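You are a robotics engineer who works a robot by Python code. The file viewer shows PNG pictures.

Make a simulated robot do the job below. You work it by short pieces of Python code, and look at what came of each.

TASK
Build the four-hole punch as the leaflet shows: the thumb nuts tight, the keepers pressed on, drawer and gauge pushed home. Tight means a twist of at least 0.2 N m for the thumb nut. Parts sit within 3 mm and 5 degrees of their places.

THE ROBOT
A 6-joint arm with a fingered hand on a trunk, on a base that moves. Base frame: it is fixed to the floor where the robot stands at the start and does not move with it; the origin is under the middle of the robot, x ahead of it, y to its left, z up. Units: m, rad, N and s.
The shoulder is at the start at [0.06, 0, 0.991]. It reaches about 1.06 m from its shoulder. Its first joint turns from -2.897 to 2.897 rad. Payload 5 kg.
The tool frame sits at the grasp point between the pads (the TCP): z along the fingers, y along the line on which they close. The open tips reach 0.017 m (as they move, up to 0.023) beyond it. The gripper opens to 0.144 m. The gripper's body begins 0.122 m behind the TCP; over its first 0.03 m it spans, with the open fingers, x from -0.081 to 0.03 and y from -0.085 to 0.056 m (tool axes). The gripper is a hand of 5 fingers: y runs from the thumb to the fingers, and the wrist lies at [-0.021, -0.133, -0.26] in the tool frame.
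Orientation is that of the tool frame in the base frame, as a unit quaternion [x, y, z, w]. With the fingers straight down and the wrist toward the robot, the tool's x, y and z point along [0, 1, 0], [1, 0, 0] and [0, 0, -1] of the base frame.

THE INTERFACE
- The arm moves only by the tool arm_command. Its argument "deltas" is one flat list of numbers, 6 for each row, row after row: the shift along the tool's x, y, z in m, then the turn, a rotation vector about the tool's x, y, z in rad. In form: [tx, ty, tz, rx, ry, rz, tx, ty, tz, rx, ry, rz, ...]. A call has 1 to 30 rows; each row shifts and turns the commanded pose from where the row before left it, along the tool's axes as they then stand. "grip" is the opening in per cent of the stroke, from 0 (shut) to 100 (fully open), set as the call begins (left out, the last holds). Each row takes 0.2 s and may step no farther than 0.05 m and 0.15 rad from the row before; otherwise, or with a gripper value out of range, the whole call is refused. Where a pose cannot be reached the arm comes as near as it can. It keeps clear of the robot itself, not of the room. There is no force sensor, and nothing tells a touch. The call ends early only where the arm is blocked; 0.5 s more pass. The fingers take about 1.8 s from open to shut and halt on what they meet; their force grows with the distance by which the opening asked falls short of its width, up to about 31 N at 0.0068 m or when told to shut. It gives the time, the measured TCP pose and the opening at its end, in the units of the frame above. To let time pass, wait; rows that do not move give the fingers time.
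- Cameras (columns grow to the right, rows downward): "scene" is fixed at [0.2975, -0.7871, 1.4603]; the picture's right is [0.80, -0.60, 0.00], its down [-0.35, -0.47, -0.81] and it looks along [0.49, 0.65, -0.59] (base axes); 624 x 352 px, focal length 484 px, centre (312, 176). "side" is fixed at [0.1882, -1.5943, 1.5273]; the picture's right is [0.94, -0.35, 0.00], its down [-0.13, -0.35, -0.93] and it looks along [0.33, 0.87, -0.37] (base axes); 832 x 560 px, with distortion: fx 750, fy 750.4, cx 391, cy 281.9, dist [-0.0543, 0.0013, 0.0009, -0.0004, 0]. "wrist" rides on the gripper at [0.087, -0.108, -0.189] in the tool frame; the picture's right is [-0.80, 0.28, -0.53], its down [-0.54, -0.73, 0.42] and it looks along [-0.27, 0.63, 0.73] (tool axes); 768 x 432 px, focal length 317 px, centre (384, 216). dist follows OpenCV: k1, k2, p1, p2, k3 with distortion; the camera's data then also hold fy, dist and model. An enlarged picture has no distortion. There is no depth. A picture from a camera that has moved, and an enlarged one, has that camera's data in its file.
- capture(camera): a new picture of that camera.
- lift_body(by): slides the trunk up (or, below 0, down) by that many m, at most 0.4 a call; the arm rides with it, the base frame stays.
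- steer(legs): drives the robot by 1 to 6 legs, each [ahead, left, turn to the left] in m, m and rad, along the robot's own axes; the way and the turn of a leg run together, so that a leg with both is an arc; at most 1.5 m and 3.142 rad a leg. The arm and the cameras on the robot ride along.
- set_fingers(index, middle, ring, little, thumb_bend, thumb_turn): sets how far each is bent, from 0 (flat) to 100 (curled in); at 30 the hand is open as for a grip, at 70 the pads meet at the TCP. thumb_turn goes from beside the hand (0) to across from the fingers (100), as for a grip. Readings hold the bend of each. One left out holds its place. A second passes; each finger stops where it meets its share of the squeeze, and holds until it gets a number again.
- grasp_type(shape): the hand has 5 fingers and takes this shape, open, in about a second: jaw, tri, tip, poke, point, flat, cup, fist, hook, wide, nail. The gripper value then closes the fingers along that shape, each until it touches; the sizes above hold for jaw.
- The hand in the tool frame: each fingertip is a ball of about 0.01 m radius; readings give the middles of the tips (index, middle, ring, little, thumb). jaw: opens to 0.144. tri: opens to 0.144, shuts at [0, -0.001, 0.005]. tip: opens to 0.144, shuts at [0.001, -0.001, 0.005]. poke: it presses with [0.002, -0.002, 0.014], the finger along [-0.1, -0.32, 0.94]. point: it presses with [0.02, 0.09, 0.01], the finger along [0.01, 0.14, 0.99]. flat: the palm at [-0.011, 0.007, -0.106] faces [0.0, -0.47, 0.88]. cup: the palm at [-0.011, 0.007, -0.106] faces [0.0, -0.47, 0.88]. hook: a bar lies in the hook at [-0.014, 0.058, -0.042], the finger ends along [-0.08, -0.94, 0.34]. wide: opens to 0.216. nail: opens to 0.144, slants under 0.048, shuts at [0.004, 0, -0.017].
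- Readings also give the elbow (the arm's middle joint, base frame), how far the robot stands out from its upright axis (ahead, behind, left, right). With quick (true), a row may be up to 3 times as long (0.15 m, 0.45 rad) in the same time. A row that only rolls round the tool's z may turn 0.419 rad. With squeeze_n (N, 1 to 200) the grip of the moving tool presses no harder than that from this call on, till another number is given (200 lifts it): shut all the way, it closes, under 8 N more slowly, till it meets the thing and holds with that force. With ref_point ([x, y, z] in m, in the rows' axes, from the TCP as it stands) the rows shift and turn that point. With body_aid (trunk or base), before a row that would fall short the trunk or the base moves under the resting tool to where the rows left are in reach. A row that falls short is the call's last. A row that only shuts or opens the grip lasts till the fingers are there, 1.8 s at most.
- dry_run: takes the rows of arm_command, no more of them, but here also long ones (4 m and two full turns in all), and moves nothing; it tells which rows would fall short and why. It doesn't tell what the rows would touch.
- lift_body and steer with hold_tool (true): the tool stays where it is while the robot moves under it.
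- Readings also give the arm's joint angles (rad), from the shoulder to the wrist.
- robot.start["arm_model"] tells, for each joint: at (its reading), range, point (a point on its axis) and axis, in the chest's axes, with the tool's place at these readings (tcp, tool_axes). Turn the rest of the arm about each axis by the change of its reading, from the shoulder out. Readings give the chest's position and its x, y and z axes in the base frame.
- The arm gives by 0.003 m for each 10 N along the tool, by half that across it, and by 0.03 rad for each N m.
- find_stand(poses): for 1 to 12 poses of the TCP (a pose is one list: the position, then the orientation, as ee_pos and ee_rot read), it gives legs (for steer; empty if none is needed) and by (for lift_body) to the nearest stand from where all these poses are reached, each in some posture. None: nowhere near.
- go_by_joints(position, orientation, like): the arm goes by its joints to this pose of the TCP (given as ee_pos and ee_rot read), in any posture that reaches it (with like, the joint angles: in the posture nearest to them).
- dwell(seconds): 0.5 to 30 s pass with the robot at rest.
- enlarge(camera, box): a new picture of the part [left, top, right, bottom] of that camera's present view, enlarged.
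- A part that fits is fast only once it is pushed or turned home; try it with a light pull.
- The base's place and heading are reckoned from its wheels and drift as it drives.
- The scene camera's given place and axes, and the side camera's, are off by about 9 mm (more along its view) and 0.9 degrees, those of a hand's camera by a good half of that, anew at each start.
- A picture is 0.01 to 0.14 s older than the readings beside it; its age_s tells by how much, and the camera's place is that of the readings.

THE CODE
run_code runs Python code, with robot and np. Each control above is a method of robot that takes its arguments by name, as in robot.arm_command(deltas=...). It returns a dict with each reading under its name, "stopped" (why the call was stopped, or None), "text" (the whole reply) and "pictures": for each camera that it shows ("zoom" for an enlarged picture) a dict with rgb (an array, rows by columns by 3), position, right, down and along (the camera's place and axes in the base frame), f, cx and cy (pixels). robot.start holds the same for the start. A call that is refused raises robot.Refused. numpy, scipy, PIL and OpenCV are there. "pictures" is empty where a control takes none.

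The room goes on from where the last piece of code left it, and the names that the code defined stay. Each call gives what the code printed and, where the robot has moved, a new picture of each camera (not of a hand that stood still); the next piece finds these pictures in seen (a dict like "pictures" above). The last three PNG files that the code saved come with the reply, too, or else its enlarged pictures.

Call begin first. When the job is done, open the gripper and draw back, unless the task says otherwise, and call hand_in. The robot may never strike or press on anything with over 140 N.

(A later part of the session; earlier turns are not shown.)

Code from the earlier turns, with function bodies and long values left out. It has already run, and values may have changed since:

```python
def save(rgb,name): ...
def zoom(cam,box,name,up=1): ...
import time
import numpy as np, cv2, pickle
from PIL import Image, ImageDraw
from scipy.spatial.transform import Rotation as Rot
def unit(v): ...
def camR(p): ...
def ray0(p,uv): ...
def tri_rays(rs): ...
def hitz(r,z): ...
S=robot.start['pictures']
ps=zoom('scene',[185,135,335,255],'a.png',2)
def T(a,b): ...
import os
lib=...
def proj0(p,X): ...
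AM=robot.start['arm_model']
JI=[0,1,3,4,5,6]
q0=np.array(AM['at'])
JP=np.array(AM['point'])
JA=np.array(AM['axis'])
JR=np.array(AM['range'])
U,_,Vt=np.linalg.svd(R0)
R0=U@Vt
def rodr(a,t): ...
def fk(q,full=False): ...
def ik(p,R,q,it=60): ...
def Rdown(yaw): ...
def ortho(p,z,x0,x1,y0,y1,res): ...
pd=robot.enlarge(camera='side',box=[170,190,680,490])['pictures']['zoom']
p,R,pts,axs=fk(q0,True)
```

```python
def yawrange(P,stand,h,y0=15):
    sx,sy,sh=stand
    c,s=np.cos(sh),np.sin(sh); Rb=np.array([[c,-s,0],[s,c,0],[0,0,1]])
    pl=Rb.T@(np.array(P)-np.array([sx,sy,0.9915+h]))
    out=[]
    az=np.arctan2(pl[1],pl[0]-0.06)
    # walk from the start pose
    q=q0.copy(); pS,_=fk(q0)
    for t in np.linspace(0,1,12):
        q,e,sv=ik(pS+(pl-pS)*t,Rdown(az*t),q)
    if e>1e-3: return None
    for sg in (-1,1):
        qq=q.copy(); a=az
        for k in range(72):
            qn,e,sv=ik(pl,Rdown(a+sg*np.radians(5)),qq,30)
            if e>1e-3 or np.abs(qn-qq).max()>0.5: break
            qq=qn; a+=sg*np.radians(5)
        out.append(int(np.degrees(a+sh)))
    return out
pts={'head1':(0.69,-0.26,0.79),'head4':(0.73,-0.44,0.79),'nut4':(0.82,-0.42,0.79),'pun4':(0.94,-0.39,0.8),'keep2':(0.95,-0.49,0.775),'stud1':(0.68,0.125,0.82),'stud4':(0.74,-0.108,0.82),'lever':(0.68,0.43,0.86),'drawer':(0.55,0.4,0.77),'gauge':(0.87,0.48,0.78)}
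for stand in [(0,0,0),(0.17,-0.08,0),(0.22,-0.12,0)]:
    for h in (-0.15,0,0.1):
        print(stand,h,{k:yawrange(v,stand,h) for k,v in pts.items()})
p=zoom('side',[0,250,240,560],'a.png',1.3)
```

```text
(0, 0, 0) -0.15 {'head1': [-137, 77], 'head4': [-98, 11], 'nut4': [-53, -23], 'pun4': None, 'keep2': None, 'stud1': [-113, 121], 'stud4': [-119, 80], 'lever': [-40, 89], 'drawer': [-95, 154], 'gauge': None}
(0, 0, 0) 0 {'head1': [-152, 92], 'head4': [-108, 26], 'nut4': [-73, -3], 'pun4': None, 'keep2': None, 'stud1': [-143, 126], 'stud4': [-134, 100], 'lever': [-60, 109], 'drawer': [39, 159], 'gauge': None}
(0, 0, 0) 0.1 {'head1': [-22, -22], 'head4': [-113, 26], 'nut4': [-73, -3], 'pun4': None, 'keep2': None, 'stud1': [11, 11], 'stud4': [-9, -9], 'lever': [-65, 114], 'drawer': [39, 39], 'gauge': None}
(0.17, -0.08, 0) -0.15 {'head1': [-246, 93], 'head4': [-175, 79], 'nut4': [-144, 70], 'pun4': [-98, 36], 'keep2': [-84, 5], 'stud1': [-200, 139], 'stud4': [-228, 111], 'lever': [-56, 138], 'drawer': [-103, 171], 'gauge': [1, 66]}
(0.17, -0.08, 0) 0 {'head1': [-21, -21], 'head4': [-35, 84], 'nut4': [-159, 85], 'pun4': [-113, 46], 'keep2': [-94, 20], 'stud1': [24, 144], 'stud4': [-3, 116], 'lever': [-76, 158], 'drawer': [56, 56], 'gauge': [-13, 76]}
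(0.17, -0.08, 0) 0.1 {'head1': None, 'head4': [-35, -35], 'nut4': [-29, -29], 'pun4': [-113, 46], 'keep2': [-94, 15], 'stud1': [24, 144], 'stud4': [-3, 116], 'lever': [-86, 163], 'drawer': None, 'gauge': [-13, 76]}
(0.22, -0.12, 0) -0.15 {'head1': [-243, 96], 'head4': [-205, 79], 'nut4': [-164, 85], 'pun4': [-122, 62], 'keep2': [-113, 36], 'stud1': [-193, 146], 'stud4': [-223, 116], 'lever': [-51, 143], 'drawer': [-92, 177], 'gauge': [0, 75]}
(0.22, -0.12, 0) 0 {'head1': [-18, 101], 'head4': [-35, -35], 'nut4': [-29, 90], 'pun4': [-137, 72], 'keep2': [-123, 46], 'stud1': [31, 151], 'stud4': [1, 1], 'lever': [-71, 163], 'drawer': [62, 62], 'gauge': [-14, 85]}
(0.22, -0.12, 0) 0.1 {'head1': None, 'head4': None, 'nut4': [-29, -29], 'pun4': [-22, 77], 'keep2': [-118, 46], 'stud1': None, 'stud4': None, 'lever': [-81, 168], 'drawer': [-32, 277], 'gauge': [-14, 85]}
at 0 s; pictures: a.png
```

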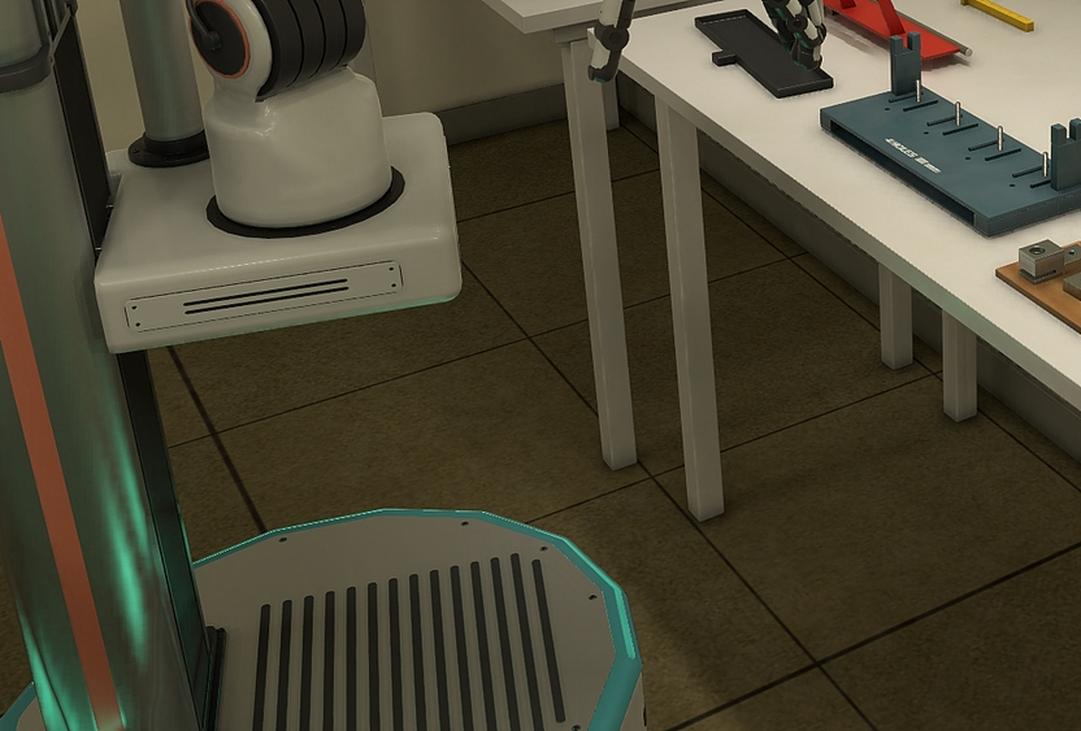

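```python
lib = r'''
ST={}
LOG=[]
def upd(r):
    ST['r']=r; ST['p']=np.array(r['ee_pos'],float); ST['R']=Rot.from_quat(r['ee_rot']).as_matrix()
    if r.get('stopped'): print('STOPPED:',r['stopped'])
    return r
def yaw_of(R): return np.degrees(np.arctan2(R[1,1],R[0,1]))
def info():
    r=ST['r']; print('t',r['t'],'p',ST['p'],'yaw %.2f'%yaw_of(ST['R']),'z',ST['R'][:,2],'w',r['gripper_width'],'q',r['joint angles'],'chest',r['chest position'])
'''
open('lib2.py','w').write(lib); exec(lib)
t0=time.time()
r=upd(robot.steer(legs=[[0.2,-0.12,0]])); print(r['text'],time.time()-t0)
r=upd(robot.lift_body(by=-0.2,hold_tool=True)); print(r['text'],time.time()-t0)
print(r['ee_pos'],r['ee_rot'],r['pictures'].keys())
```

```text
t: 1.9
ee_pos: [0.5976, -0.335, 0.9927]
ee_rot: [0.707, 0.707, 0.001, 0.001]
gripper_width: 0.1436
shape: jaw
bend: [30.0, 30.0, 30.0, 30.0, 30.0, 97.0]
fingertips: [[0.009, 0.0809, 0.005], [-0.0155, 0.0823, 0.0062], [-0.0392, 0.0826, -0.0001], [-0.0611, 0.0798, -0.0262], [-0.0004, -0.0826, 0.0034]]
joint angles: [0.86, -0.358, 0.0, 2.227, 0.325, 1.072, -1.442]
elbow: [0.201, -0.0517, 1.3348]
trunk travel left (down, up): [-0.4, 0.19]
robot x, y, heading: [0.1969, -0.1195, -0.002]
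stands out: [0.508, 0.319, 0.319, 0.319]
chest position: [0.1985, -0.1159, 0.9914]
chest axes: [[1.0, 0.0005, -0.0001], [-0.0005, 1.0, 0.0], [0.0001, 0.0, 1.0]] 1.060511827468872
t: 5.4
ee_pos: [0.5988, -0.3349, 0.993]
ee_rot: [0.707, 0.707, 0.001, 0.001]
gripper_width: 0.1436
shape: jaw
bend: [30.0, 30.0, 30.0, 30.0, 30.0, 97.0]
fingertips: [[0.009, 0.0809, 0.005], [-0.0155, 0.0823, 0.0062], [-0.0392, 0.0826, -0.0001], [-0.0611, 0.0798, -0.0262], [-0.0004, -0.0826, 0.0034]]
joint angles: [0.859, -0.335, 0.0, 1.717, 0.017, 1.59, -1.342]
elbow: [0.2067, -0.0561, 1.1356]
trunk travel left (down, up): [-0.2, 0.39]
robot x, y, heading: [0.197, -0.1196, -0.002]
stands out: [0.508, 0.319, 0.319, 0.319]
chest position: [0.1969, -0.1168, 0.7906]
chest axes: [[1.0, 0.0005, -0.0001], [-0.0005, 1.0, 0.0], [0.0001, 0.0, 1.0]] 2.881230354309082
[0.5988, -0.3349, 0.993] [0.707, 0.707, 0.001, 0.001] dict_keys([])
at 5 s; pictures: scene, wrist, side
```

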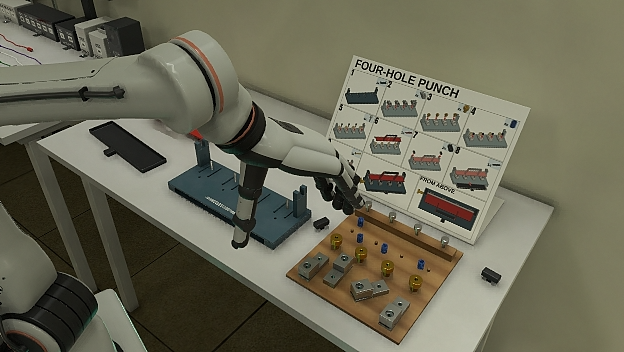

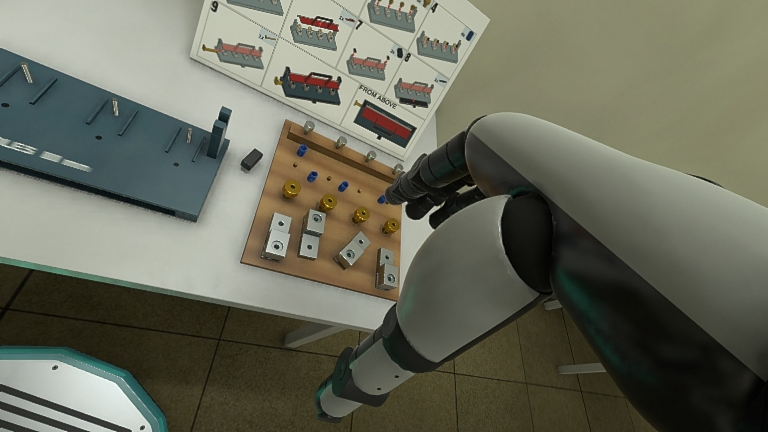

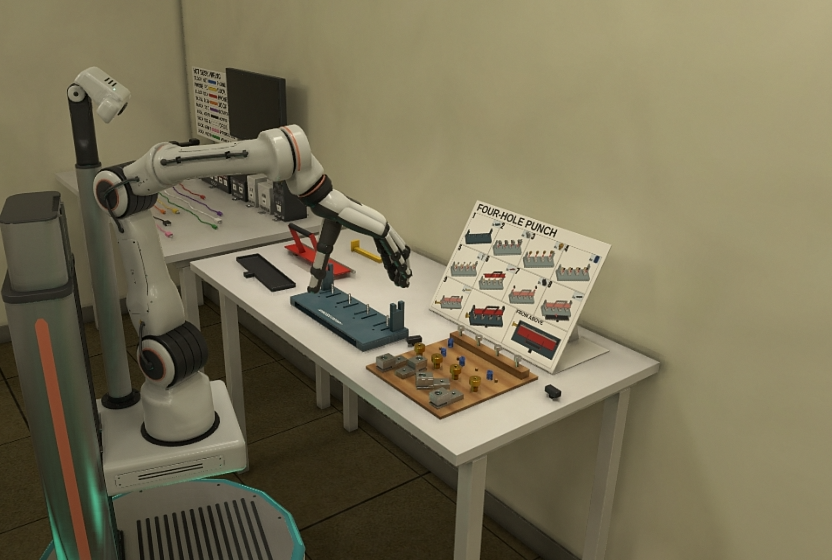

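```python
Z=[0]*6
tab={}
def crop(cam,box):
    return np.asarray(robot.enlarge(camera=cam,box=box)['pictures']['zoom']['rgb']).astype(np.uint8)
def tile(ims,name,cols=2,h=352):
    ims=[cv2.resize(i,(int(i.shape[1]*h/i.shape[0]),h),interpolation=cv2.INTER_AREA if i.shape[0]>h else cv2.INTER_CUBIC) for i in ims]
    rows=[np.hstack(ims[i:i+cols]) for i in range(0,len(ims),cols)]
    W=max(r.shape[1] for r in rows)
    save(np.vstack([np.pad(r,((0,0),(0,W-r.shape[1]),(0,0))) for r in rows]),name)
for sh,nm in [('tip','a.png'),('tri','b.png'),('nail','c.png')]:
    r=upd(robot.grasp_type(shape=sh)); ims=[]
    for g in (40,30,20,10,0):
        r=upd(robot.arm_command(deltas=Z,grip=g))
        print(sh,g,r['gripper_width'],r['bend'],r['fingertips'],r['ee_pos'],r['t'])
        if g==20:
            ims=[crop('scene',[220,130,400,260]),crop('side',[300,190,440,310]),crop('wrist',[250,130,570,370])]
    ims.append(crop('wrist',[250,130,570,370]))
    tile(ims,nm,2,420)
```

```text
tip 40 0.058 [54.0, 93.0, 95.0, 96.0, 54.0, 100.0] [[0.0005, 0.0391, 0.0061], [-0.013, -0.0052, -0.0666], [-0.0347, -0.0094, -0.0792], [-0.0522, -0.0119, -0.0875], [-0.0001, -0.0404, 0.0044]] [0.5981, -0.3338, 0.9928] 8.5
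tip 30 0.0376 [65.0, 95.0, 96.0, 97.0, 60.0, 100.0] [[0.0011, 0.021, 0.0041], [-0.0121, -0.007, -0.0701], [-0.0349, -0.0097, -0.0806], [-0.0503, -0.0108, -0.0896], [0.0012, -0.0223, 0.0012]] [0.5981, -0.3338, 0.9928] 9.8
tip 20 0.0285 [62.0, 93.0, 95.0, 96.0, 62.0, 100.0] [[0.0003, 0.0223, 0.0047], [-0.0121, -0.0055, -0.0668], [-0.0351, -0.0102, -0.0786], [-0.0523, -0.0119, -0.0879], [-0.0001, -0.0243, 0.0036]] [0.5981, -0.3338, 0.9928] 10.8
tip 10 0.0152 [71.0, 95.0, 97.0, 98.0, 66.0, 100.0] [[0.0024, 0.0077, 0.0021], [-0.0119, -0.0063, -0.071], [-0.0346, -0.0108, -0.0822], [-0.0513, -0.0123, -0.0911], [0.0008, -0.008, 0.0007]] [0.5981, -0.3338, 0.9928] 11.9
tip 0 0.0002 [70.0, 95.0, 97.0, 98.0, 70.0, 100.0] [[0.0025, 0.0074, 0.0062], [-0.0117, -0.0056, -0.0716], [-0.0347, -0.0094, -0.0837], [-0.0506, -0.0109, -0.0916], [-0.0006, -0.006, 0.0038]] [0.5981, -0.3338, 0.9928] 13.0
tri 40 0.0566 [54.0, 55.0, 95.0, 96.0, 54.0, 100.0] [[0.0116, 0.0382, 0.0045], [-0.012, 0.0377, 0.005], [-0.0355, -0.0098, -0.0796], [-0.0525, -0.012, -0.0882], [-0.0009, -0.0389, 0.004]] [0.5981, -0.3338, 0.9928] 16.1
tri 30 0.043 [57.0, 58.0, 95.0, 96.0, 58.0, 100.0] [[0.0124, 0.0327, 0.0054], [-0.0117, 0.0312, 0.0049], [-0.0355, -0.0098, -0.0796], [-0.0525, -0.012, -0.0882], [0.0007, -0.0319, 0.0037]] [0.5981, -0.3338, 0.9928] 17.3
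tri 20 0.0278 [62.0, 62.0, 95.0, 96.0, 62.0, 100.0] [[0.0131, 0.0239, 0.0059], [-0.0122, 0.025, 0.0056], [-0.0346, -0.0102, -0.078], [-0.0522, -0.0121, -0.0879], [-0.0002, -0.0264, 0.0039]] [0.5981, -0.3338, 0.9928] 18.8
tri 10 0.0152 [71.0, 71.0, 97.0, 98.0, 77.0, 100.0] [[0.0107, 0.011, 0.0025], [-0.0132, 0.0111, 0.0017], [-0.0351, -0.01, -0.0833], [-0.0511, -0.0103, -0.0906], [0.0015, -0.0049, -0.001]] [0.5981, -0.3338, 0.9928] 19.9
tri 0 0.0 [71.0, 71.0, 96.0, 97.0, 70.0, 100.0] [[0.0127, 0.0052, 0.0054], [-0.0126, 0.0052, 0.0044], [-0.0353, -0.0104, -0.0807], [-0.0517, -0.0119, -0.0891], [0.0002, -0.007, 0.0032]] [0.5981, -0.3338, 0.9928] 21.0
nail 40 0.0584 [59.0, 93.0, 95.0, 96.0, 48.0, 100.0] [[0.0, 0.0388, -0.0082], [-0.0135, -0.0053, -0.067], [-0.0356, -0.0105, -0.0782], [-0.0517, -0.0121, -0.0875], [0.0011, -0.0401, -0.007]] [0.5981, -0.3338, 0.9928] 24.2
nail 30 0.0417 [69.0, 93.0, 95.0, 96.0, 48.0, 100.0] [[0.0029, 0.0318, -0.016], [-0.0135, -0.0053, -0.067], [-0.0356, -0.0105, -0.0782], [-0.0515, -0.0122, -0.087], [0.0022, -0.0318, -0.0178]] [0.5981, -0.3338, 0.9928] 25.5
nail 20 0.0271 [71.0, 93.0, 95.0, 96.0, 48.0, 100.0] [[0.0034, 0.0246, -0.0166], [-0.0117, -0.0048, -0.0671], [-0.035, -0.0107, -0.0789], [-0.0517, -0.0126, -0.0886], [0.0033, -0.0259, -0.0166]] [0.5981, -0.3338, 0.9928] 26.8
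nail 10 0.0143 [73.0, 93.0, 95.0, 96.0, 51.0, 100.0] [[0.0039, 0.0168, -0.0165], [-0.0121, -0.0053, -0.0659], [-0.035, -0.0107, -0.0789], [-0.0517, -0.0126, -0.0886], [0.0036, -0.0178, -0.0187]] [0.5981, -0.3338, 0.9928] 28.1
nail 0 0.0 [75.0, 94.0, 96.0, 97.0, 57.0, 100.0] [[0.0061, 0.0069, -0.0158], [-0.012, -0.0058, -0.0692], [-0.0351, -0.0095, -0.0794], [-0.0522, -0.0116, -0.0891], [0.0036, -0.0098, -0.019]] [0.5981, -0.3338, 0.9928] 29.2
at 29 s; pictures: scene, wrist, side, a.png, b.png, c.png
```

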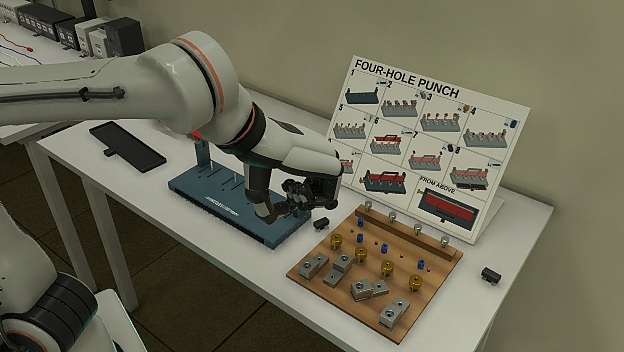

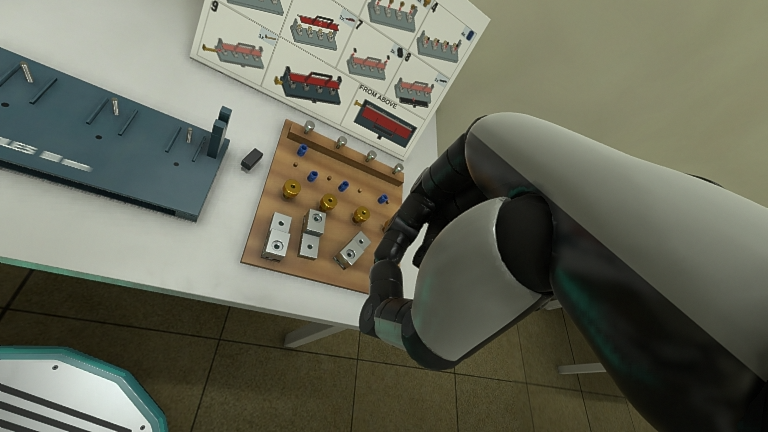

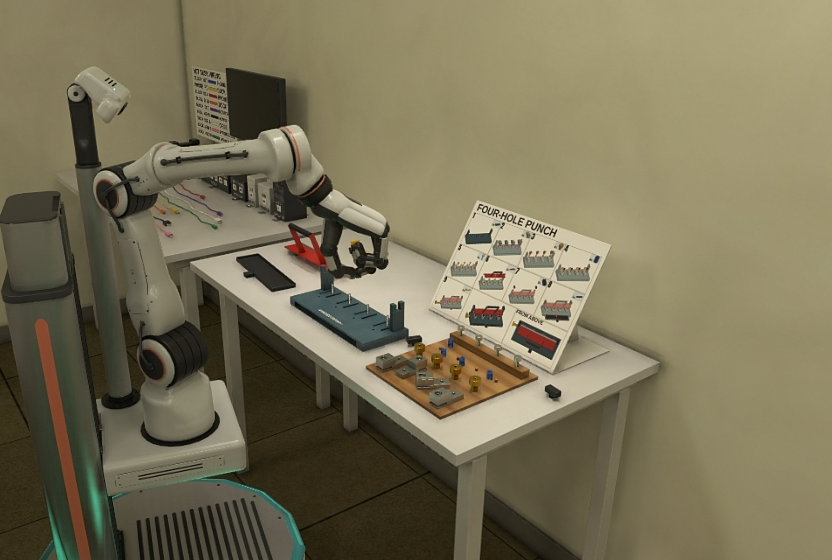

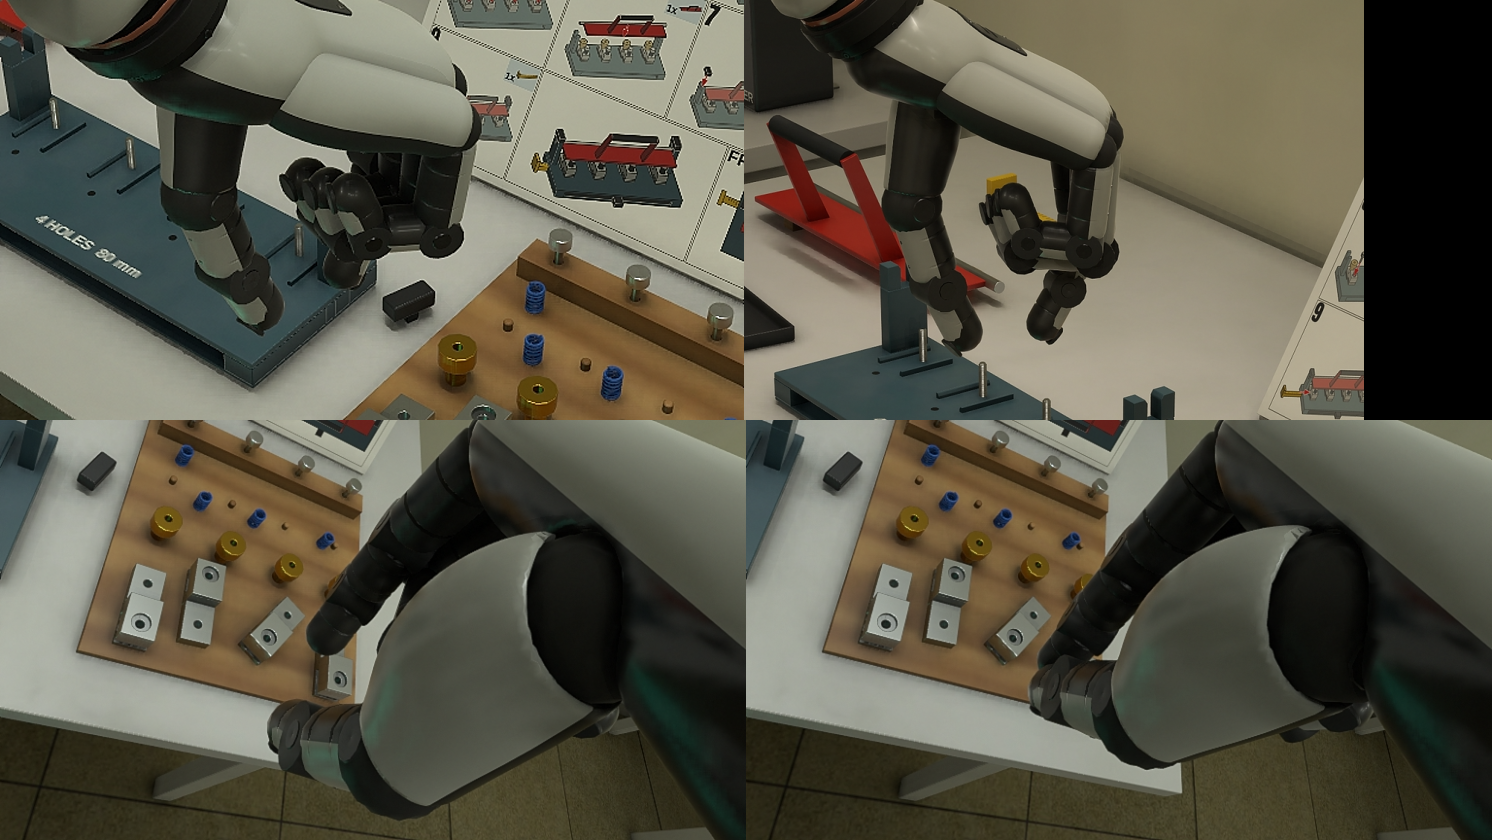

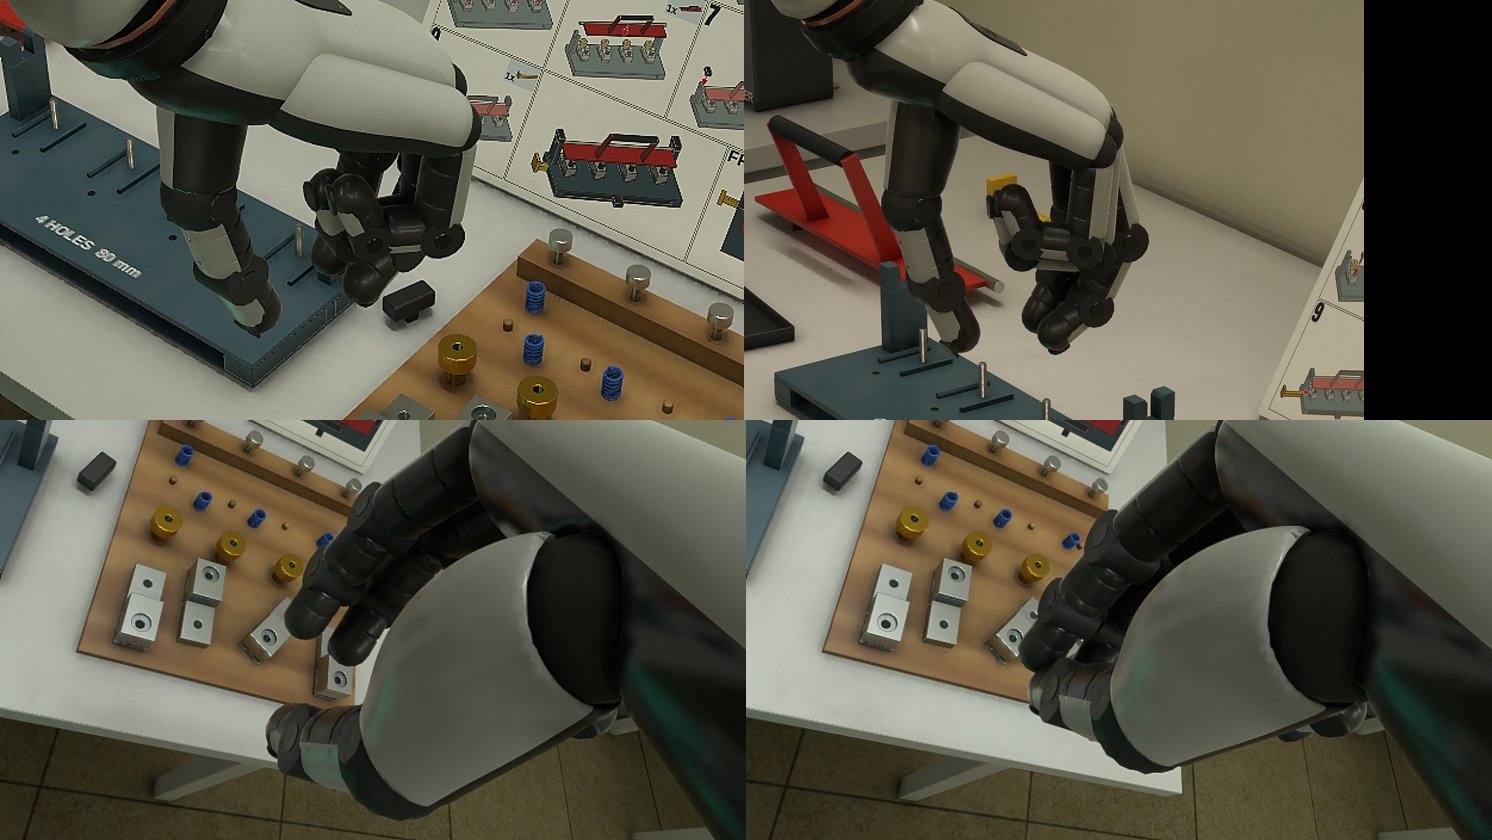

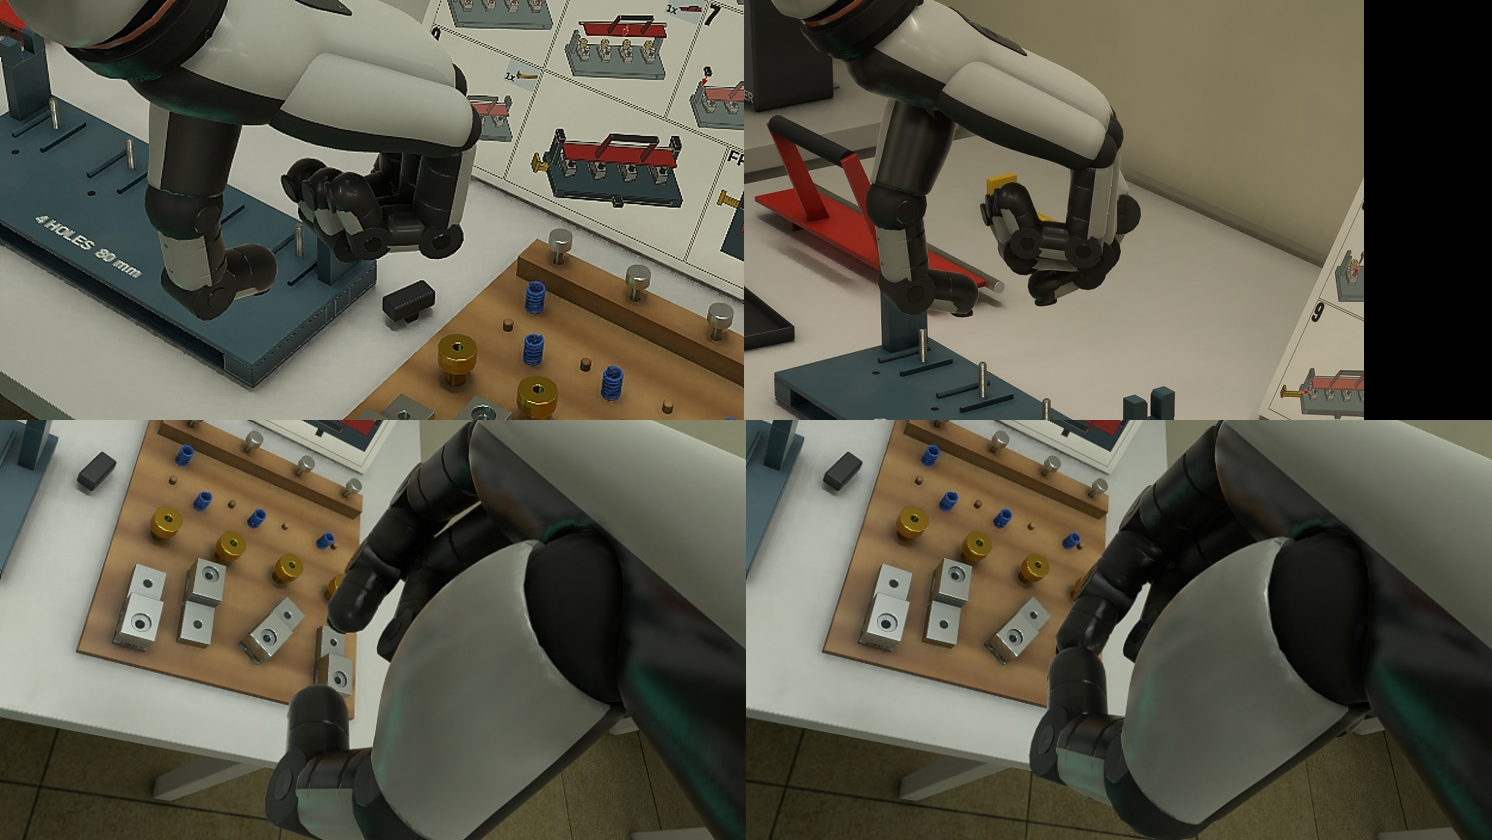

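```python
lib = r'''
from scipy.spatial.transform import Slerp
Z=[0]*6
CMD={}
def sync():
    CMD['p']=ST['p'].copy(); CMD['R']=ST['R'].copy()
def rows_to(p0,R0_,p1,R1,step=0.035,rstep=0.12,nmin=1,pivot=None):
    rv=Rot.from_matrix(R0_.T@R1).as_rotvec()
    n=max(nmin,int(np.ceil(np.linalg.norm(p1-p0)/step-1e-9)),int(np.ceil(np.linalg.norm(rv)/rstep-1e-9)),1)
    rows=[];p=p0.copy();R=R0_.copy()
    pv=np.zeros(3) if pivot is None else np.array(pivot,float)
    a0=p0+R0_@pv; a1=p1+R1@pv
    for i in range(1,n+1):
        Rn=R0_@Rot.from_rotvec(rv*i/n).as_matrix(); pn=a0+(a1-a0)*i/n-Rn@pv
        rows.append(np.r_[R.T@(pn-p),rv/n]); p,R=pn,Rn
    return rows
def send(rows,**kw):
    rows=[list(map(float,r)) for r in rows]
    for i in range(0,len(rows),30):
        ch=rows[i:i+30]
        r=upd(robot.arm_command(deltas=[x for q in ch for x in q],**kw))
        for q in ch:
            CMD['p']=CMD['p']+CMD['R']@np.array(q[:3]); CMD['R']=CMD['R']@Rot.from_rotvec(q[3:]).as_matrix()
        if r.get('stopped'):
            print(r['text'][:600]); sync(); raise RuntimeError('stopped')
    return r
def path(wps,step=0.035,rstep=0.12,pivot=None,**kw):
    rows=[];p,R=CMD['p'],CMD['R']
    for pn,Rn in wps:
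        pn=p if pn is None else np.array(pn,float); Rn=R if Rn is None else (Rdown(np.radians(Rn)) if np.isscalar(Rn) else Rn)
        rows+=rows_to(p,R,pn,Rn,step,rstep,pivot=pivot); p,R=pn,Rn
    return send(rows,**kw)
def goto(p=None,R=None,**kw): return path([(p,R)],**kw)
def rel(d,**kw): return goto(CMD['p']+np.array(d,float),None,**kw)
def err():
    return (ST['p']-CMD['p'])*1000, np.degrees(Rot.from_matrix(ST['R']@CMD['R'].T).as_rotvec())
def hand(): 
    r=ST['r']; print('w',r['gripper_width'],'bend',r['bend'],'idx',r['fingertips'][0],'mid',r['fingertips'][1],'th',r['fingertips'][4])
def grip(g,**kw):
    return send([Z],grip=float(g),**kw)
def save(rgb,name): Image.fromarray(np.asarray(rgb).astype(np.uint8)).save(name)
def tile(ims,name,cols=2,h=352):
    ims=[cv2.resize(i,(int(round(i.shape[1]*h/i.shape[0])),h),interpolation=cv2.INTER_AREA if i.shape[0]>h else cv2.INTER_CUBIC) for i in ims]
    rows=[np.hstack(ims[i:i+cols]) for i in range(0,len(ims),cols)]
    W=max(r.shape[1] for r in rows)
    save(np.vstack([np.pad(r,((0,0),(0,W-r.shape[1]),(0,0))) for r in rows]),name)
'''
open('lib3.py','w').write(lib); exec(lib)
r=upd(robot.grasp_type(shape='tip')); sync()
grip(25); hand()
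for p,y in [((0.62,-0.2,0.95),0),((0.62,-0.1,0.93),15),((0.621,-0.1,0.93),15),((0.622,-0.1,0.93),15),((0.622,-0.101,0.93),15),((0.62,-0.2,0.95),0),((0.62,-0.1,0.93),15)]:
    t0=time.time(); r=goto(p,y); print(err(),r['t'],r['chest position'],round(time.time()-t0,2),r['pictures'].keys())
hand()
t0=time.time(); c=robot.capture(camera='wrist'); print({a:b for a,b in c['pictures']['wrist'].items() if a!='rgb'},c.keys(),time.time()-t0)
t0=time.time(); c=robot.enlarge(camera='wrist',box=[100,100,228,172]); print({a:b for a,b in c['pictures']['zoom'].items() if a!='rgb'},c['text'],time.time()-t0)
```

```text
w 0.0341 bend [59.0, 93.0, 95.0, 96.0, 60.0, 100.0] idx [0.0009, 0.0279, 0.0059] mid [-0.0121, -0.0045, -0.0672] th [0.0002, -0.03, 0.0042]
(array([-13.9, -85.3,  27.6]), array([-0.3242,  0.1621, -0.    ])) 33.3 [0.1969, -0.1167, 0.7907] 0.43 dict_keys([])
(array([ -13.8, -185.5,   47.6]), array([ -0.1612,  -0.0212, -15.    ])) 33.5 [0.1969, -0.1167, 0.7907] 0.2 dict_keys([])
(array([ -14.2, -184.7,   46.3]), array([ -0.   ,   0.   , -15.081])) 34.1 [0.1969, -0.1167, 0.7907] 0.35 dict_keys([])
(array([ -14.4, -186. ,   47.5]), array([ -0.   ,   0.   , -15.081])) 34.6 [0.1969, -0.1167, 0.7907] 0.28 dict_keys([])
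(array([ -15.7, -185.5,   46.7]), array([ -0.   ,   0.   , -15.081])) 35.0 [0.1969, -0.1167, 0.7907] 0.23 dict_keys([])
(array([ -39. , -183.9,   47. ]), array([  0.4066,   0.0813, -15.2053])) 36.1 [0.1969, -0.1169, 0.7907] 0.5 dict_keys([])
(array([ -14.1, -185.9,   47.1]), array([ -0.07  ,  -0.0912, -15.1621])) 37.2 [0.1969, -0.1167, 0.7907] 0.49 dict_keys([])
w 0.0337 bend [59.0, 93.0, 95.0, 96.0, 60.0, 100.0] idx [0.0009, 0.0279, 0.0059] mid [-0.0121, -0.0045, -0.0672] th [0.0003, -0.0295, 0.0047]
{'position': array([ 0.4991, -0.1983,  1.1657]), 'right': array([ 0.2847, -0.7949,  0.5356]), 'down': array([-0.7269, -0.5434, -0.4199]), 'along': array([ 0.6249, -0.2698, -0.7326]), 'f': 317.1, 'cx': 384.0, 'cy': 216.0, 'age_s': 0.043} dict_keys(['stopped', 'text', 'taken', 'pictures']) 0.6304807662963867
{'position': array([ 0.4991, -0.1983,  1.1657]), 'right': array([ 0.2847, -0.7949,  0.5356]), 'down': array([-0.7269, -0.5434, -0.4199]), 'along': array([ 0.6249, -0.2698, -0.7326]), 'f': 1902.5, 'cx': 1704.0, 'cy': 696.0, 'age_s': 0.043} 6.00 times; it has an f, cx and cy of its own 0.4333033561706543
at 37 s; pictures: scene, wrist, side, 065_zoom.png
```

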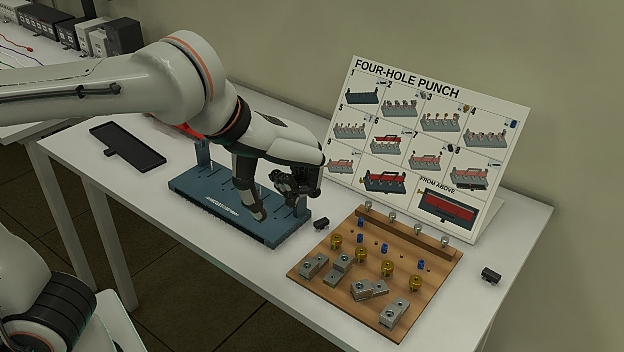

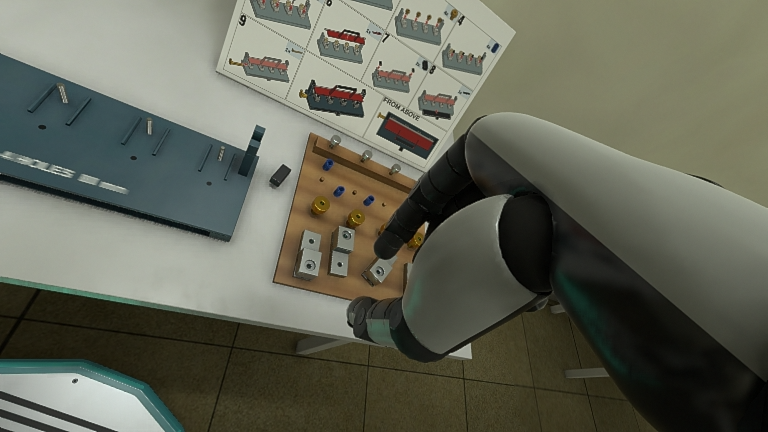

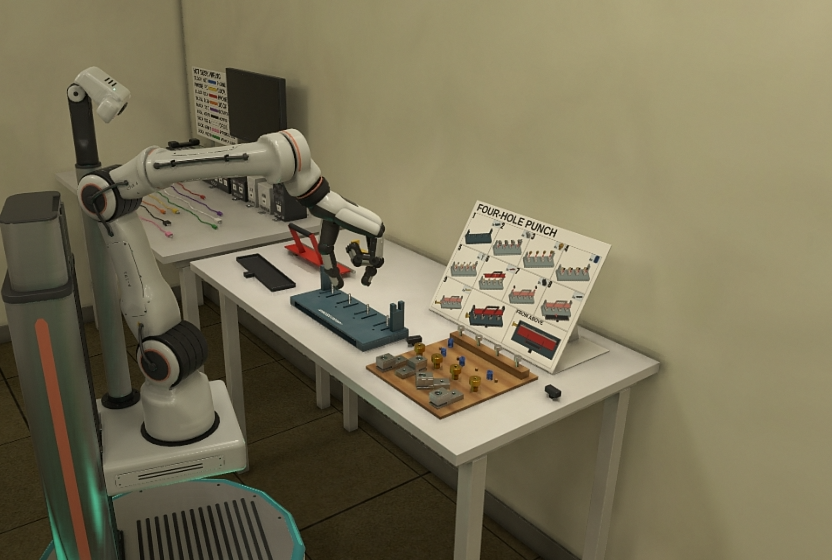

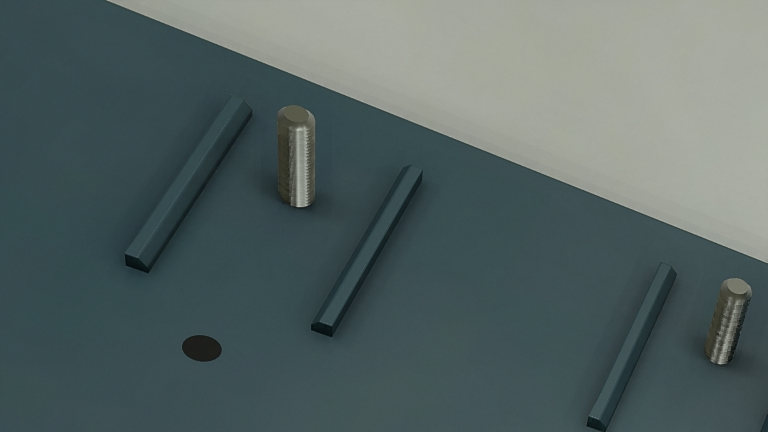

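```python
print(ST['r']['text']); print({k:v for k,v in ST['r'].items() if k not in('text','pictures')}.keys())
sync()
rows=rows_to(CMD['p'],CMD['R'],np.array([0.62,-0.1,0.93]),Rdown(np.radians(15)))
d=robot.dry_run(deltas=[float(x) for q in rows for x in q]); print(d['text'],d.keys())
```

```text
t: 37.2
ee_pos: [0.6059, -0.2859, 0.9771]
ee_rot: [0.708, 0.706, 0.0, 0.001]
gripper_width: 0.0337
shape: tip
bend: [59.0, 93.0, 95.0, 96.0, 60.0, 100.0]
fingertips: [[0.0009, 0.0279, 0.0059], [-0.0121, -0.0045, -0.0672], [-0.0354, -0.01, -0.0784], [-0.0514, -0.0112, -0.0875], [0.0003, -0.0295, 0.0047]]
joint angles: [0.724, -0.426, 0.0, 1.827, -0.002, 1.491, -1.19]
elbow: [0.1746, -0.0477, 1.1329]
joints allow a turn about the tool's z of: [0.0, -1.222]
trunk travel left (down, up): [-0.2, 0.39]
robot x, y, heading: [0.197, -0.1196, -0.002]
stands out: [0.472, 0.319, 0.319, 0.319]
chest position: [0.1969, -0.1167, 0.7907]
chest axes: [[1.0, 0.0004, -0.0001], [-0.0004, 1.0, -0.0001], [0.0001, 0.0001, 1.0]]
dict_keys(['stopped', 't', 'ee_pos', 'ee_rot', 'gripper_width', 'shape', 'bend', 'fingertips', 'joint angles', 'elbow', "joints allow a turn about the tool's z of", 'trunk travel left (down, up)', 'robot x, y, heading', 'stands out', 'chest position', 'chest axes'])
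would fall short: row 1, 2, 3, 4, 5, 6 (row 1: the arm would meet the robot's body; short by 0.031 m and 0.035 rad; the last pose is in reach with the trunk moved by 0.2 m; with body_aid the robot looks for a place from which the rows are in reach)
fingertips at the last pose, as now bent (base frame): [[0.647, -0.093, 0.925], [0.618, -0.113, 0.998], [0.62, -0.136, 1.008], [0.622, -0.152, 1.017], [0.592, -0.107, 0.927]] dict_keys(['stopped', 'text', 'would fall short', 'fingertips at the last pose, as now bent (base frame)', 'pictures'])
at 37 s; pictures: scene, wrist, side
```

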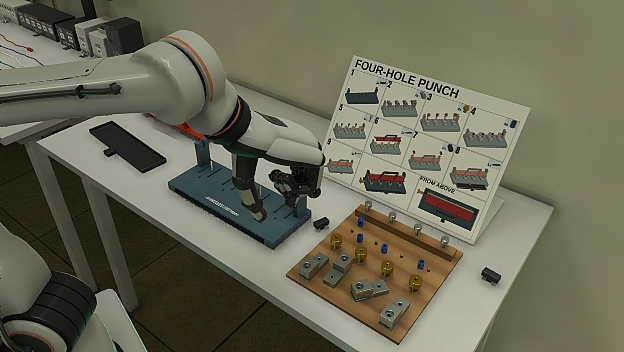

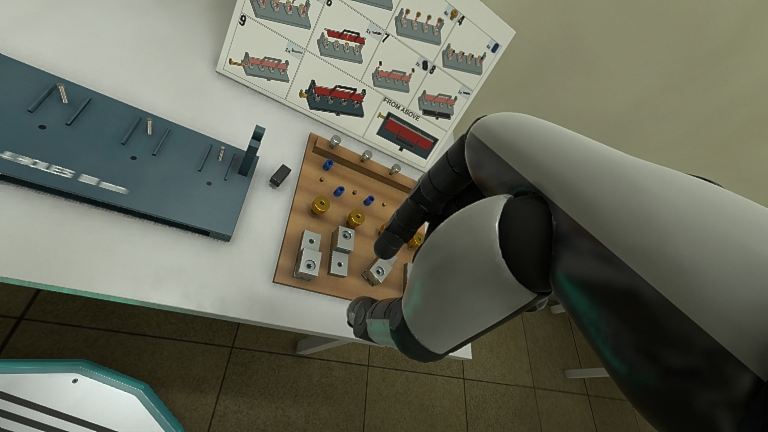

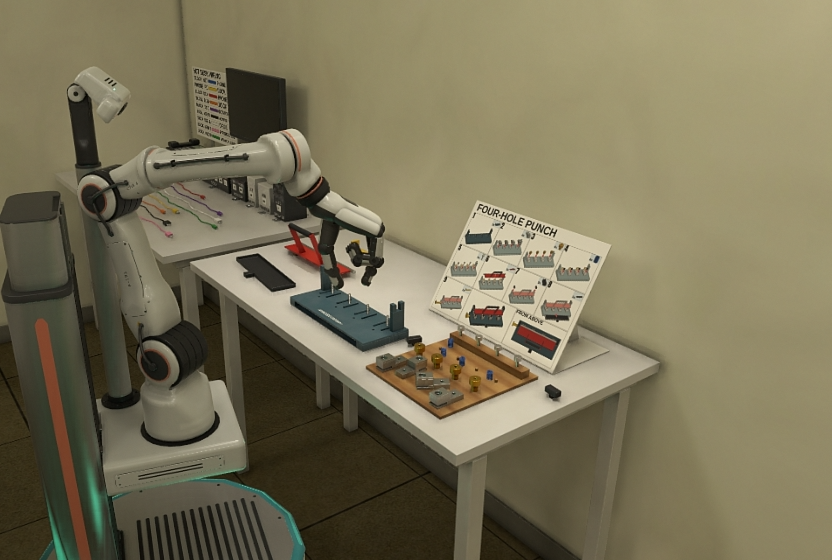

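```python
lib = r'''
def send(rows,tol=0.006,check=True,**kw):
    rows=[list(map(float,r)) for r in rows]
    for i in range(0,len(rows),30):
        ch=rows[i:i+30]; flat=[x for q in ch for x in q]
        if check and np.abs(np.array(ch)).sum()>0.03:
            d=robot.dry_run(deltas=flat)
            w=str(d.get('would fall short',''))
            if w.startswith('row'):
                print(d['text'][:500]); raise RuntimeError('dry run fails')
        r=upd(robot.arm_command(deltas=flat,**kw))
        for q in ch:
            CMD['p']=CMD['p']+CMD['R']@np.array(q[:3]); CMD['R']=CMD['R']@Rot.from_rotvec(q[3:]).as_matrix()
        e,a=err()
        if r.get('stopped') or np.linalg.norm(e)>tol*1000 or np.linalg.norm(a)>4:
            print('SHORT',e,a,r['text'][:300]); sync(); raise RuntimeError('stopped')
    return r
'''
open('lib4.py','w').write(lib); exec(lib)
qc=np.array(ST['r']['joint angles'])
def yawrange(P,stand,h):
    sx,sy,sh=stand
    c,s=np.cos(sh),np.sin(sh); Rb=np.array([[c,-s,0],[s,c,0],[0,0,1]])
    pl=Rb.T@(np.array(P)-np.array([sx,sy,0.9915+h]))
    az=np.arctan2(pl[1],pl[0]-0.06)
    q=qc.copy(); pS,_=fk(qc)
    for t in np.linspace(0,1,8):
        q,e,sv=ik(pS+(pl-pS)*t,Rdown(az*t),q)
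    if e>1e-3: return None
    out=[];q2=q[1];q6=q[5]
    for sg in (-1,1):
        qq=q.copy(); a=az
        for k in range(40):
            qn,e,sv=ik(pl,Rdown(a+sg*np.radians(6)),qq,30)
            if e>1e-3 or np.abs(qn-qq).max()>0.5: break
            qq=qn; a+=sg*np.radians(6); q2=min(q2,qq[1]); q6=min(q6,qq[5])
        out.append(int(np.degrees(a+sh)))
    return out,round(q2,2),round(q6,2)
pts={'head1':(0.69,-0.26,0.79),'head1up':(0.69,-0.26,0.88),'head4':(0.73,-0.44,0.79),'nut4':(0.82,-0.42,0.79),'pun4':(0.94,-0.39,0.8),'keep2':(0.95,-0.49,0.775),'stud1':(0.68,0.125,0.82),'stud3':(0.72,-0.03,0.82),'stud3up':(0.68,-0.03,0.9),'stud4':(0.74,-0.108,0.82)}
for stand in [(0.197,-0.12,0),(0.14,-0.15,0)]:
    for h in (-0.2,-0.1):
        print(stand,h,{k:yawrange(v,stand,h) for k,v in pts.items()})
d=robot.dry_run(deltas=[0,0.03,0,0,0,0]); print(d['text'],d['would fall short'] if 'would fall short' in d else d.keys())
save(np.zeros((8,8,3)),'a.png')
```

```text
(0.197, -0.12, 0) -0.2 {'head1': ([-245, 96], np.float64(-0.34), np.float64(0.72)), 'head1up': ([-149, 90], np.float64(-0.37), np.float64(0.98)), 'head4': ([-172, 79], np.float64(-0.01), np.float64(0.69)), 'nut4': ([-148, 79], np.float64(0.17), np.float64(0.73)), 'pun4': ([-105, 44], np.float64(0.45), np.float64(0.88)), 'keep2': ([-94, 19], np.float64(0.63), np.float64(0.92)), 'stud1': ([-119, 144], np.float64(-0.26), np.float64(0.79)), 'stud3': ([-144, 125], np.float64(-0.31), np.float64(0.8)), 'stud3up': ([-119, 120], np.float64(-0.43), np.float64(1.06)), 'stud4': ([-154, 115], np.float64(-0.28), np.float64(0.79))}
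(0.197, -0.12, 0) -0.1 {'head1': ([-239, 96], np.float64(-0.23), np.float64(0.39)), 'head1up': ([-245, 96], np.float64(-0.34), np.float64(0.68)), 'head4': ([-256, 79], np.float64(0.09), np.float64(0.41)), 'nut4': ([-166, 85], np.float64(0.26), np.float64(0.46)), 'pun4': ([-117, 56], np.float64(0.51), np.float64(0.62)), 'keep2': ([-106, 31], np.float64(0.68), np.float64(0.66)), 'stud1': ([-191, 144], np.float64(-0.17), np.float64(0.48)), 'stud3': ([-210, 125], np.float64(-0.22), np.float64(0.49)), 'stud3up': ([-215, 126], np.float64(-0.42), np.float64(0.77)), 'stud4': ([-220, 115], np.float64(-0.19), np.float64(0.48))}
(0.14, -0.15, 0) -0.2 {'head1': ([-180, 101], np.float64(-0.2), np.float64(0.69)), 'head1up': ([-138, 95], np.float64(-0.24), np.float64(0.96)), 'head4': ([-160, 85], np.float64(0.08), np.float64(0.71)), 'nut4': ([-131, 72], np.float64(0.28), np.float64(0.77)), 'pun4': ([-83, 30], np.float64(0.6), np.float64(0.97)), 'keep2': ([-72, 5], np.float64(0.78), np.float64(1.03)), 'stud1': ([-102, 143], np.float64(-0.08), np.float64(0.78)), 'stud3': ([-125, 126], np.float64(-0.13), np.float64(0.78)), 'stud3up': ([-111, 122], np.float64(-0.26), np.float64(1.02)), 'stud4': ([-133, 118], np.float64(-0.11), np.float64(0.78))}
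(0.14, -0.15, 0) -0.1 {'head1': ([-234, 107], np.float64(-0.09), np.float64(0.39)), 'head1up': ([-240, 101], np.float64(-0.2), np.float64(0.66)), 'head4': ([-184, 85], np.float64(0.18), np.float64(0.43)), 'nut4': ([-149, 84], np.float64(0.36), np.float64(0.51)), 'pun4': ([-95, 42], np.float64(0.64), np.float64(0.7)), 'keep2': ([-84, 17], np.float64(0.81), np.float64(0.76)), 'stud1': ([-192, 143], np.float64(0.01), np.float64(0.49)), 'stud3': ([-209, 126], np.float64(-0.05), np.float64(0.48)), 'stud3up': ([-147, 128], np.float64(-0.23), np.float64(0.72)), 'stud4': ([-217, 118], np.float64(-0.03), np.float64(0.48))}
every row is in reach
fingertips at the last pose, as now bent (base frame): [[0.664, -0.286, 0.971], [0.631, -0.298, 1.044], [0.626, -0.321, 1.055], [0.624, -0.337, 1.064], [0.607, -0.286, 0.973]] dict_keys(['stopped', 'text', 'every row is in reach', 'fingertips at the last pose, as now bent (base frame)', 'pictures'])
at 37 s; pictures: scene, wrist, side, a.png
```

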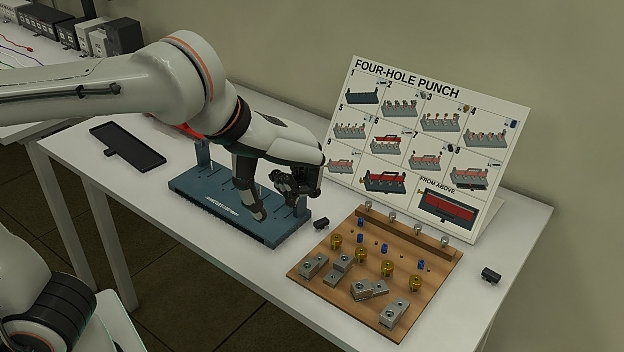

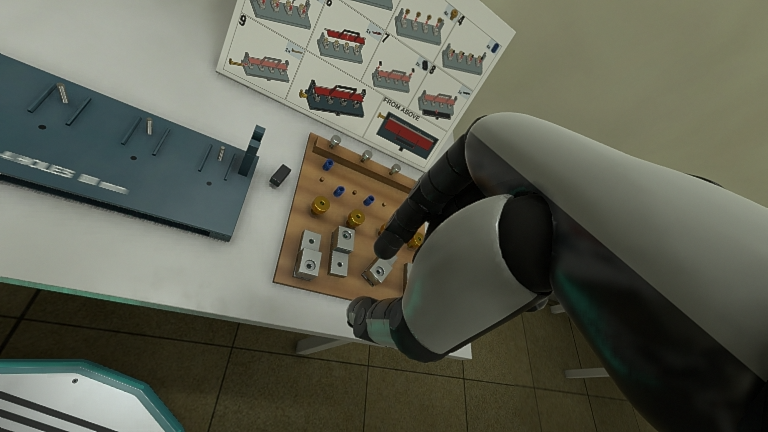

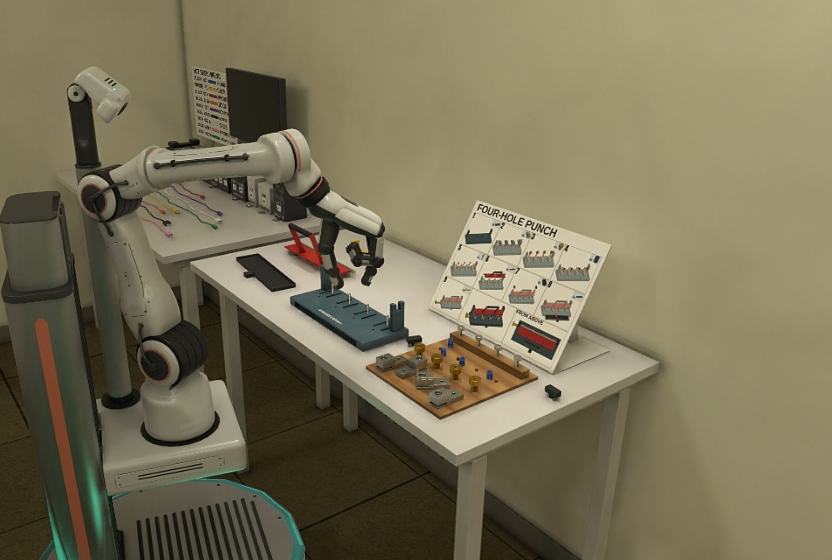

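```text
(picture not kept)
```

```python
r=upd(robot.lift_body(by=0.1)); r=upd(robot.steer(legs=[[-0.047,-0.03,0]])); r=upd(robot.dwell(seconds=1)); info(); sync()
goto((0.66,-0.28,1.0),0)
for p,y in [((0.68,-0.2,0.95),0),((0.68,-0.1,0.93),15),((0.681,-0.1,0.93),15),((0.682,-0.1,0.93),15),((0.682,-0.101,0.93),15),((0.68,-0.2,0.95),0),((0.68,-0.1,0.93),15)]:
    t0=time.time(); r=goto(p,y); print(err(),r['t'],r['chest position'],round(time.time()-t0,2))
    r=upd(robot.dwell(seconds=0.5)); print('   ',err())
hand(); info()
```

```text
t 41.0 p [ 0.5599 -0.3155  1.0773] yaw -0.16 z [ 0.0014  0.0014 -1.    ] w 0.0337 q [0.726, -0.424, 0.0, 1.82, -0.002, 1.496, -1.19] chest [0.1517, -0.145, 0.8881]
(array([ 2. ,  0.7, -2.1]), array([-0.3242,  0.1621, -0.1621])) 43.3 [0.152, -0.1449, 0.8881] 0.52
    (array([ 1.9,  0.5, -2. ]), array([-0.    , -0.    , -0.1621]))
(array([-0.1, -1.2, -1. ]), array([-0.7061,  0.3974,  0.1143])) 44.8 [0.152, -0.1447, 0.8881] 0.53
    (array([-0.3, -1.5, -1.3]), array([-0.1608, -0.0212,  0.2054]))
(array([-0.8, -1. , -0.9]), array([-0.1608, -0.0212,  0.2054])) 45.9 [0.152, -0.1448, 0.8881] 0.37
    (array([ 0.2, -0.2, -1.6]), array([-0.1608, -0.0212,  0.2054]))
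(array([ 0.4,  0.2, -1.8]), array([-0.1608, -0.0212,  0.2054])) 46.7 [0.1521, -0.1448, 0.8881] 0.31
    (array([ 0.4,  0.2, -1.8]), array([-0.1608, -0.0212,  0.2054]))
(array([ 0.8,  0.5, -2. ]), array([-0.1608, -0.0212,  0.2054])) 47.7 [0.1521, -0.1448, 0.8881] 0.45
    (array([ 0.8,  0.6, -1.9]), array([-0.1608, -0.0212,  0.2054]))
(array([ 0.1, -0.5,  1.1]), array([ 0.162, -0.162, -0.081])) 49.3 [0.152, -0.1449, 0.8881] 0.62
    (array([ 0. , -0.7,  0.9]), array([-0.1621, -0.1621, -0.1621]))
(array([ 0.7,  0.1, -2. ]), array([-0.6639,  0.0761, -0.0463])) 50.7 [0.152, -0.1447, 0.8881] 0.56
    (array([ 0.8, -0.1, -2. ]), array([-0.2517,  0.0486, -0.2071]))
w 0.0337 bend [59.0, 93.0, 95.0, 96.0, 60.0, 100.0] idx [0.0009, 0.0279, 0.0059] mid [-0.0121, -0.0045, -0.0672] th [0.0003, -0.0295, 0.0047]
t 51.2 p [ 0.6808 -0.1001  0.928 ] yaw 14.79 z [-0.0009 -0.0044 -1.    ] w 0.0337 q [0.024, -0.29, 0.0, 2.079, 0.021, 0.864, -0.641] chest [0.152, -0.1448, 0.8881]
at 51 s; pictures: scene, wrist, side
```

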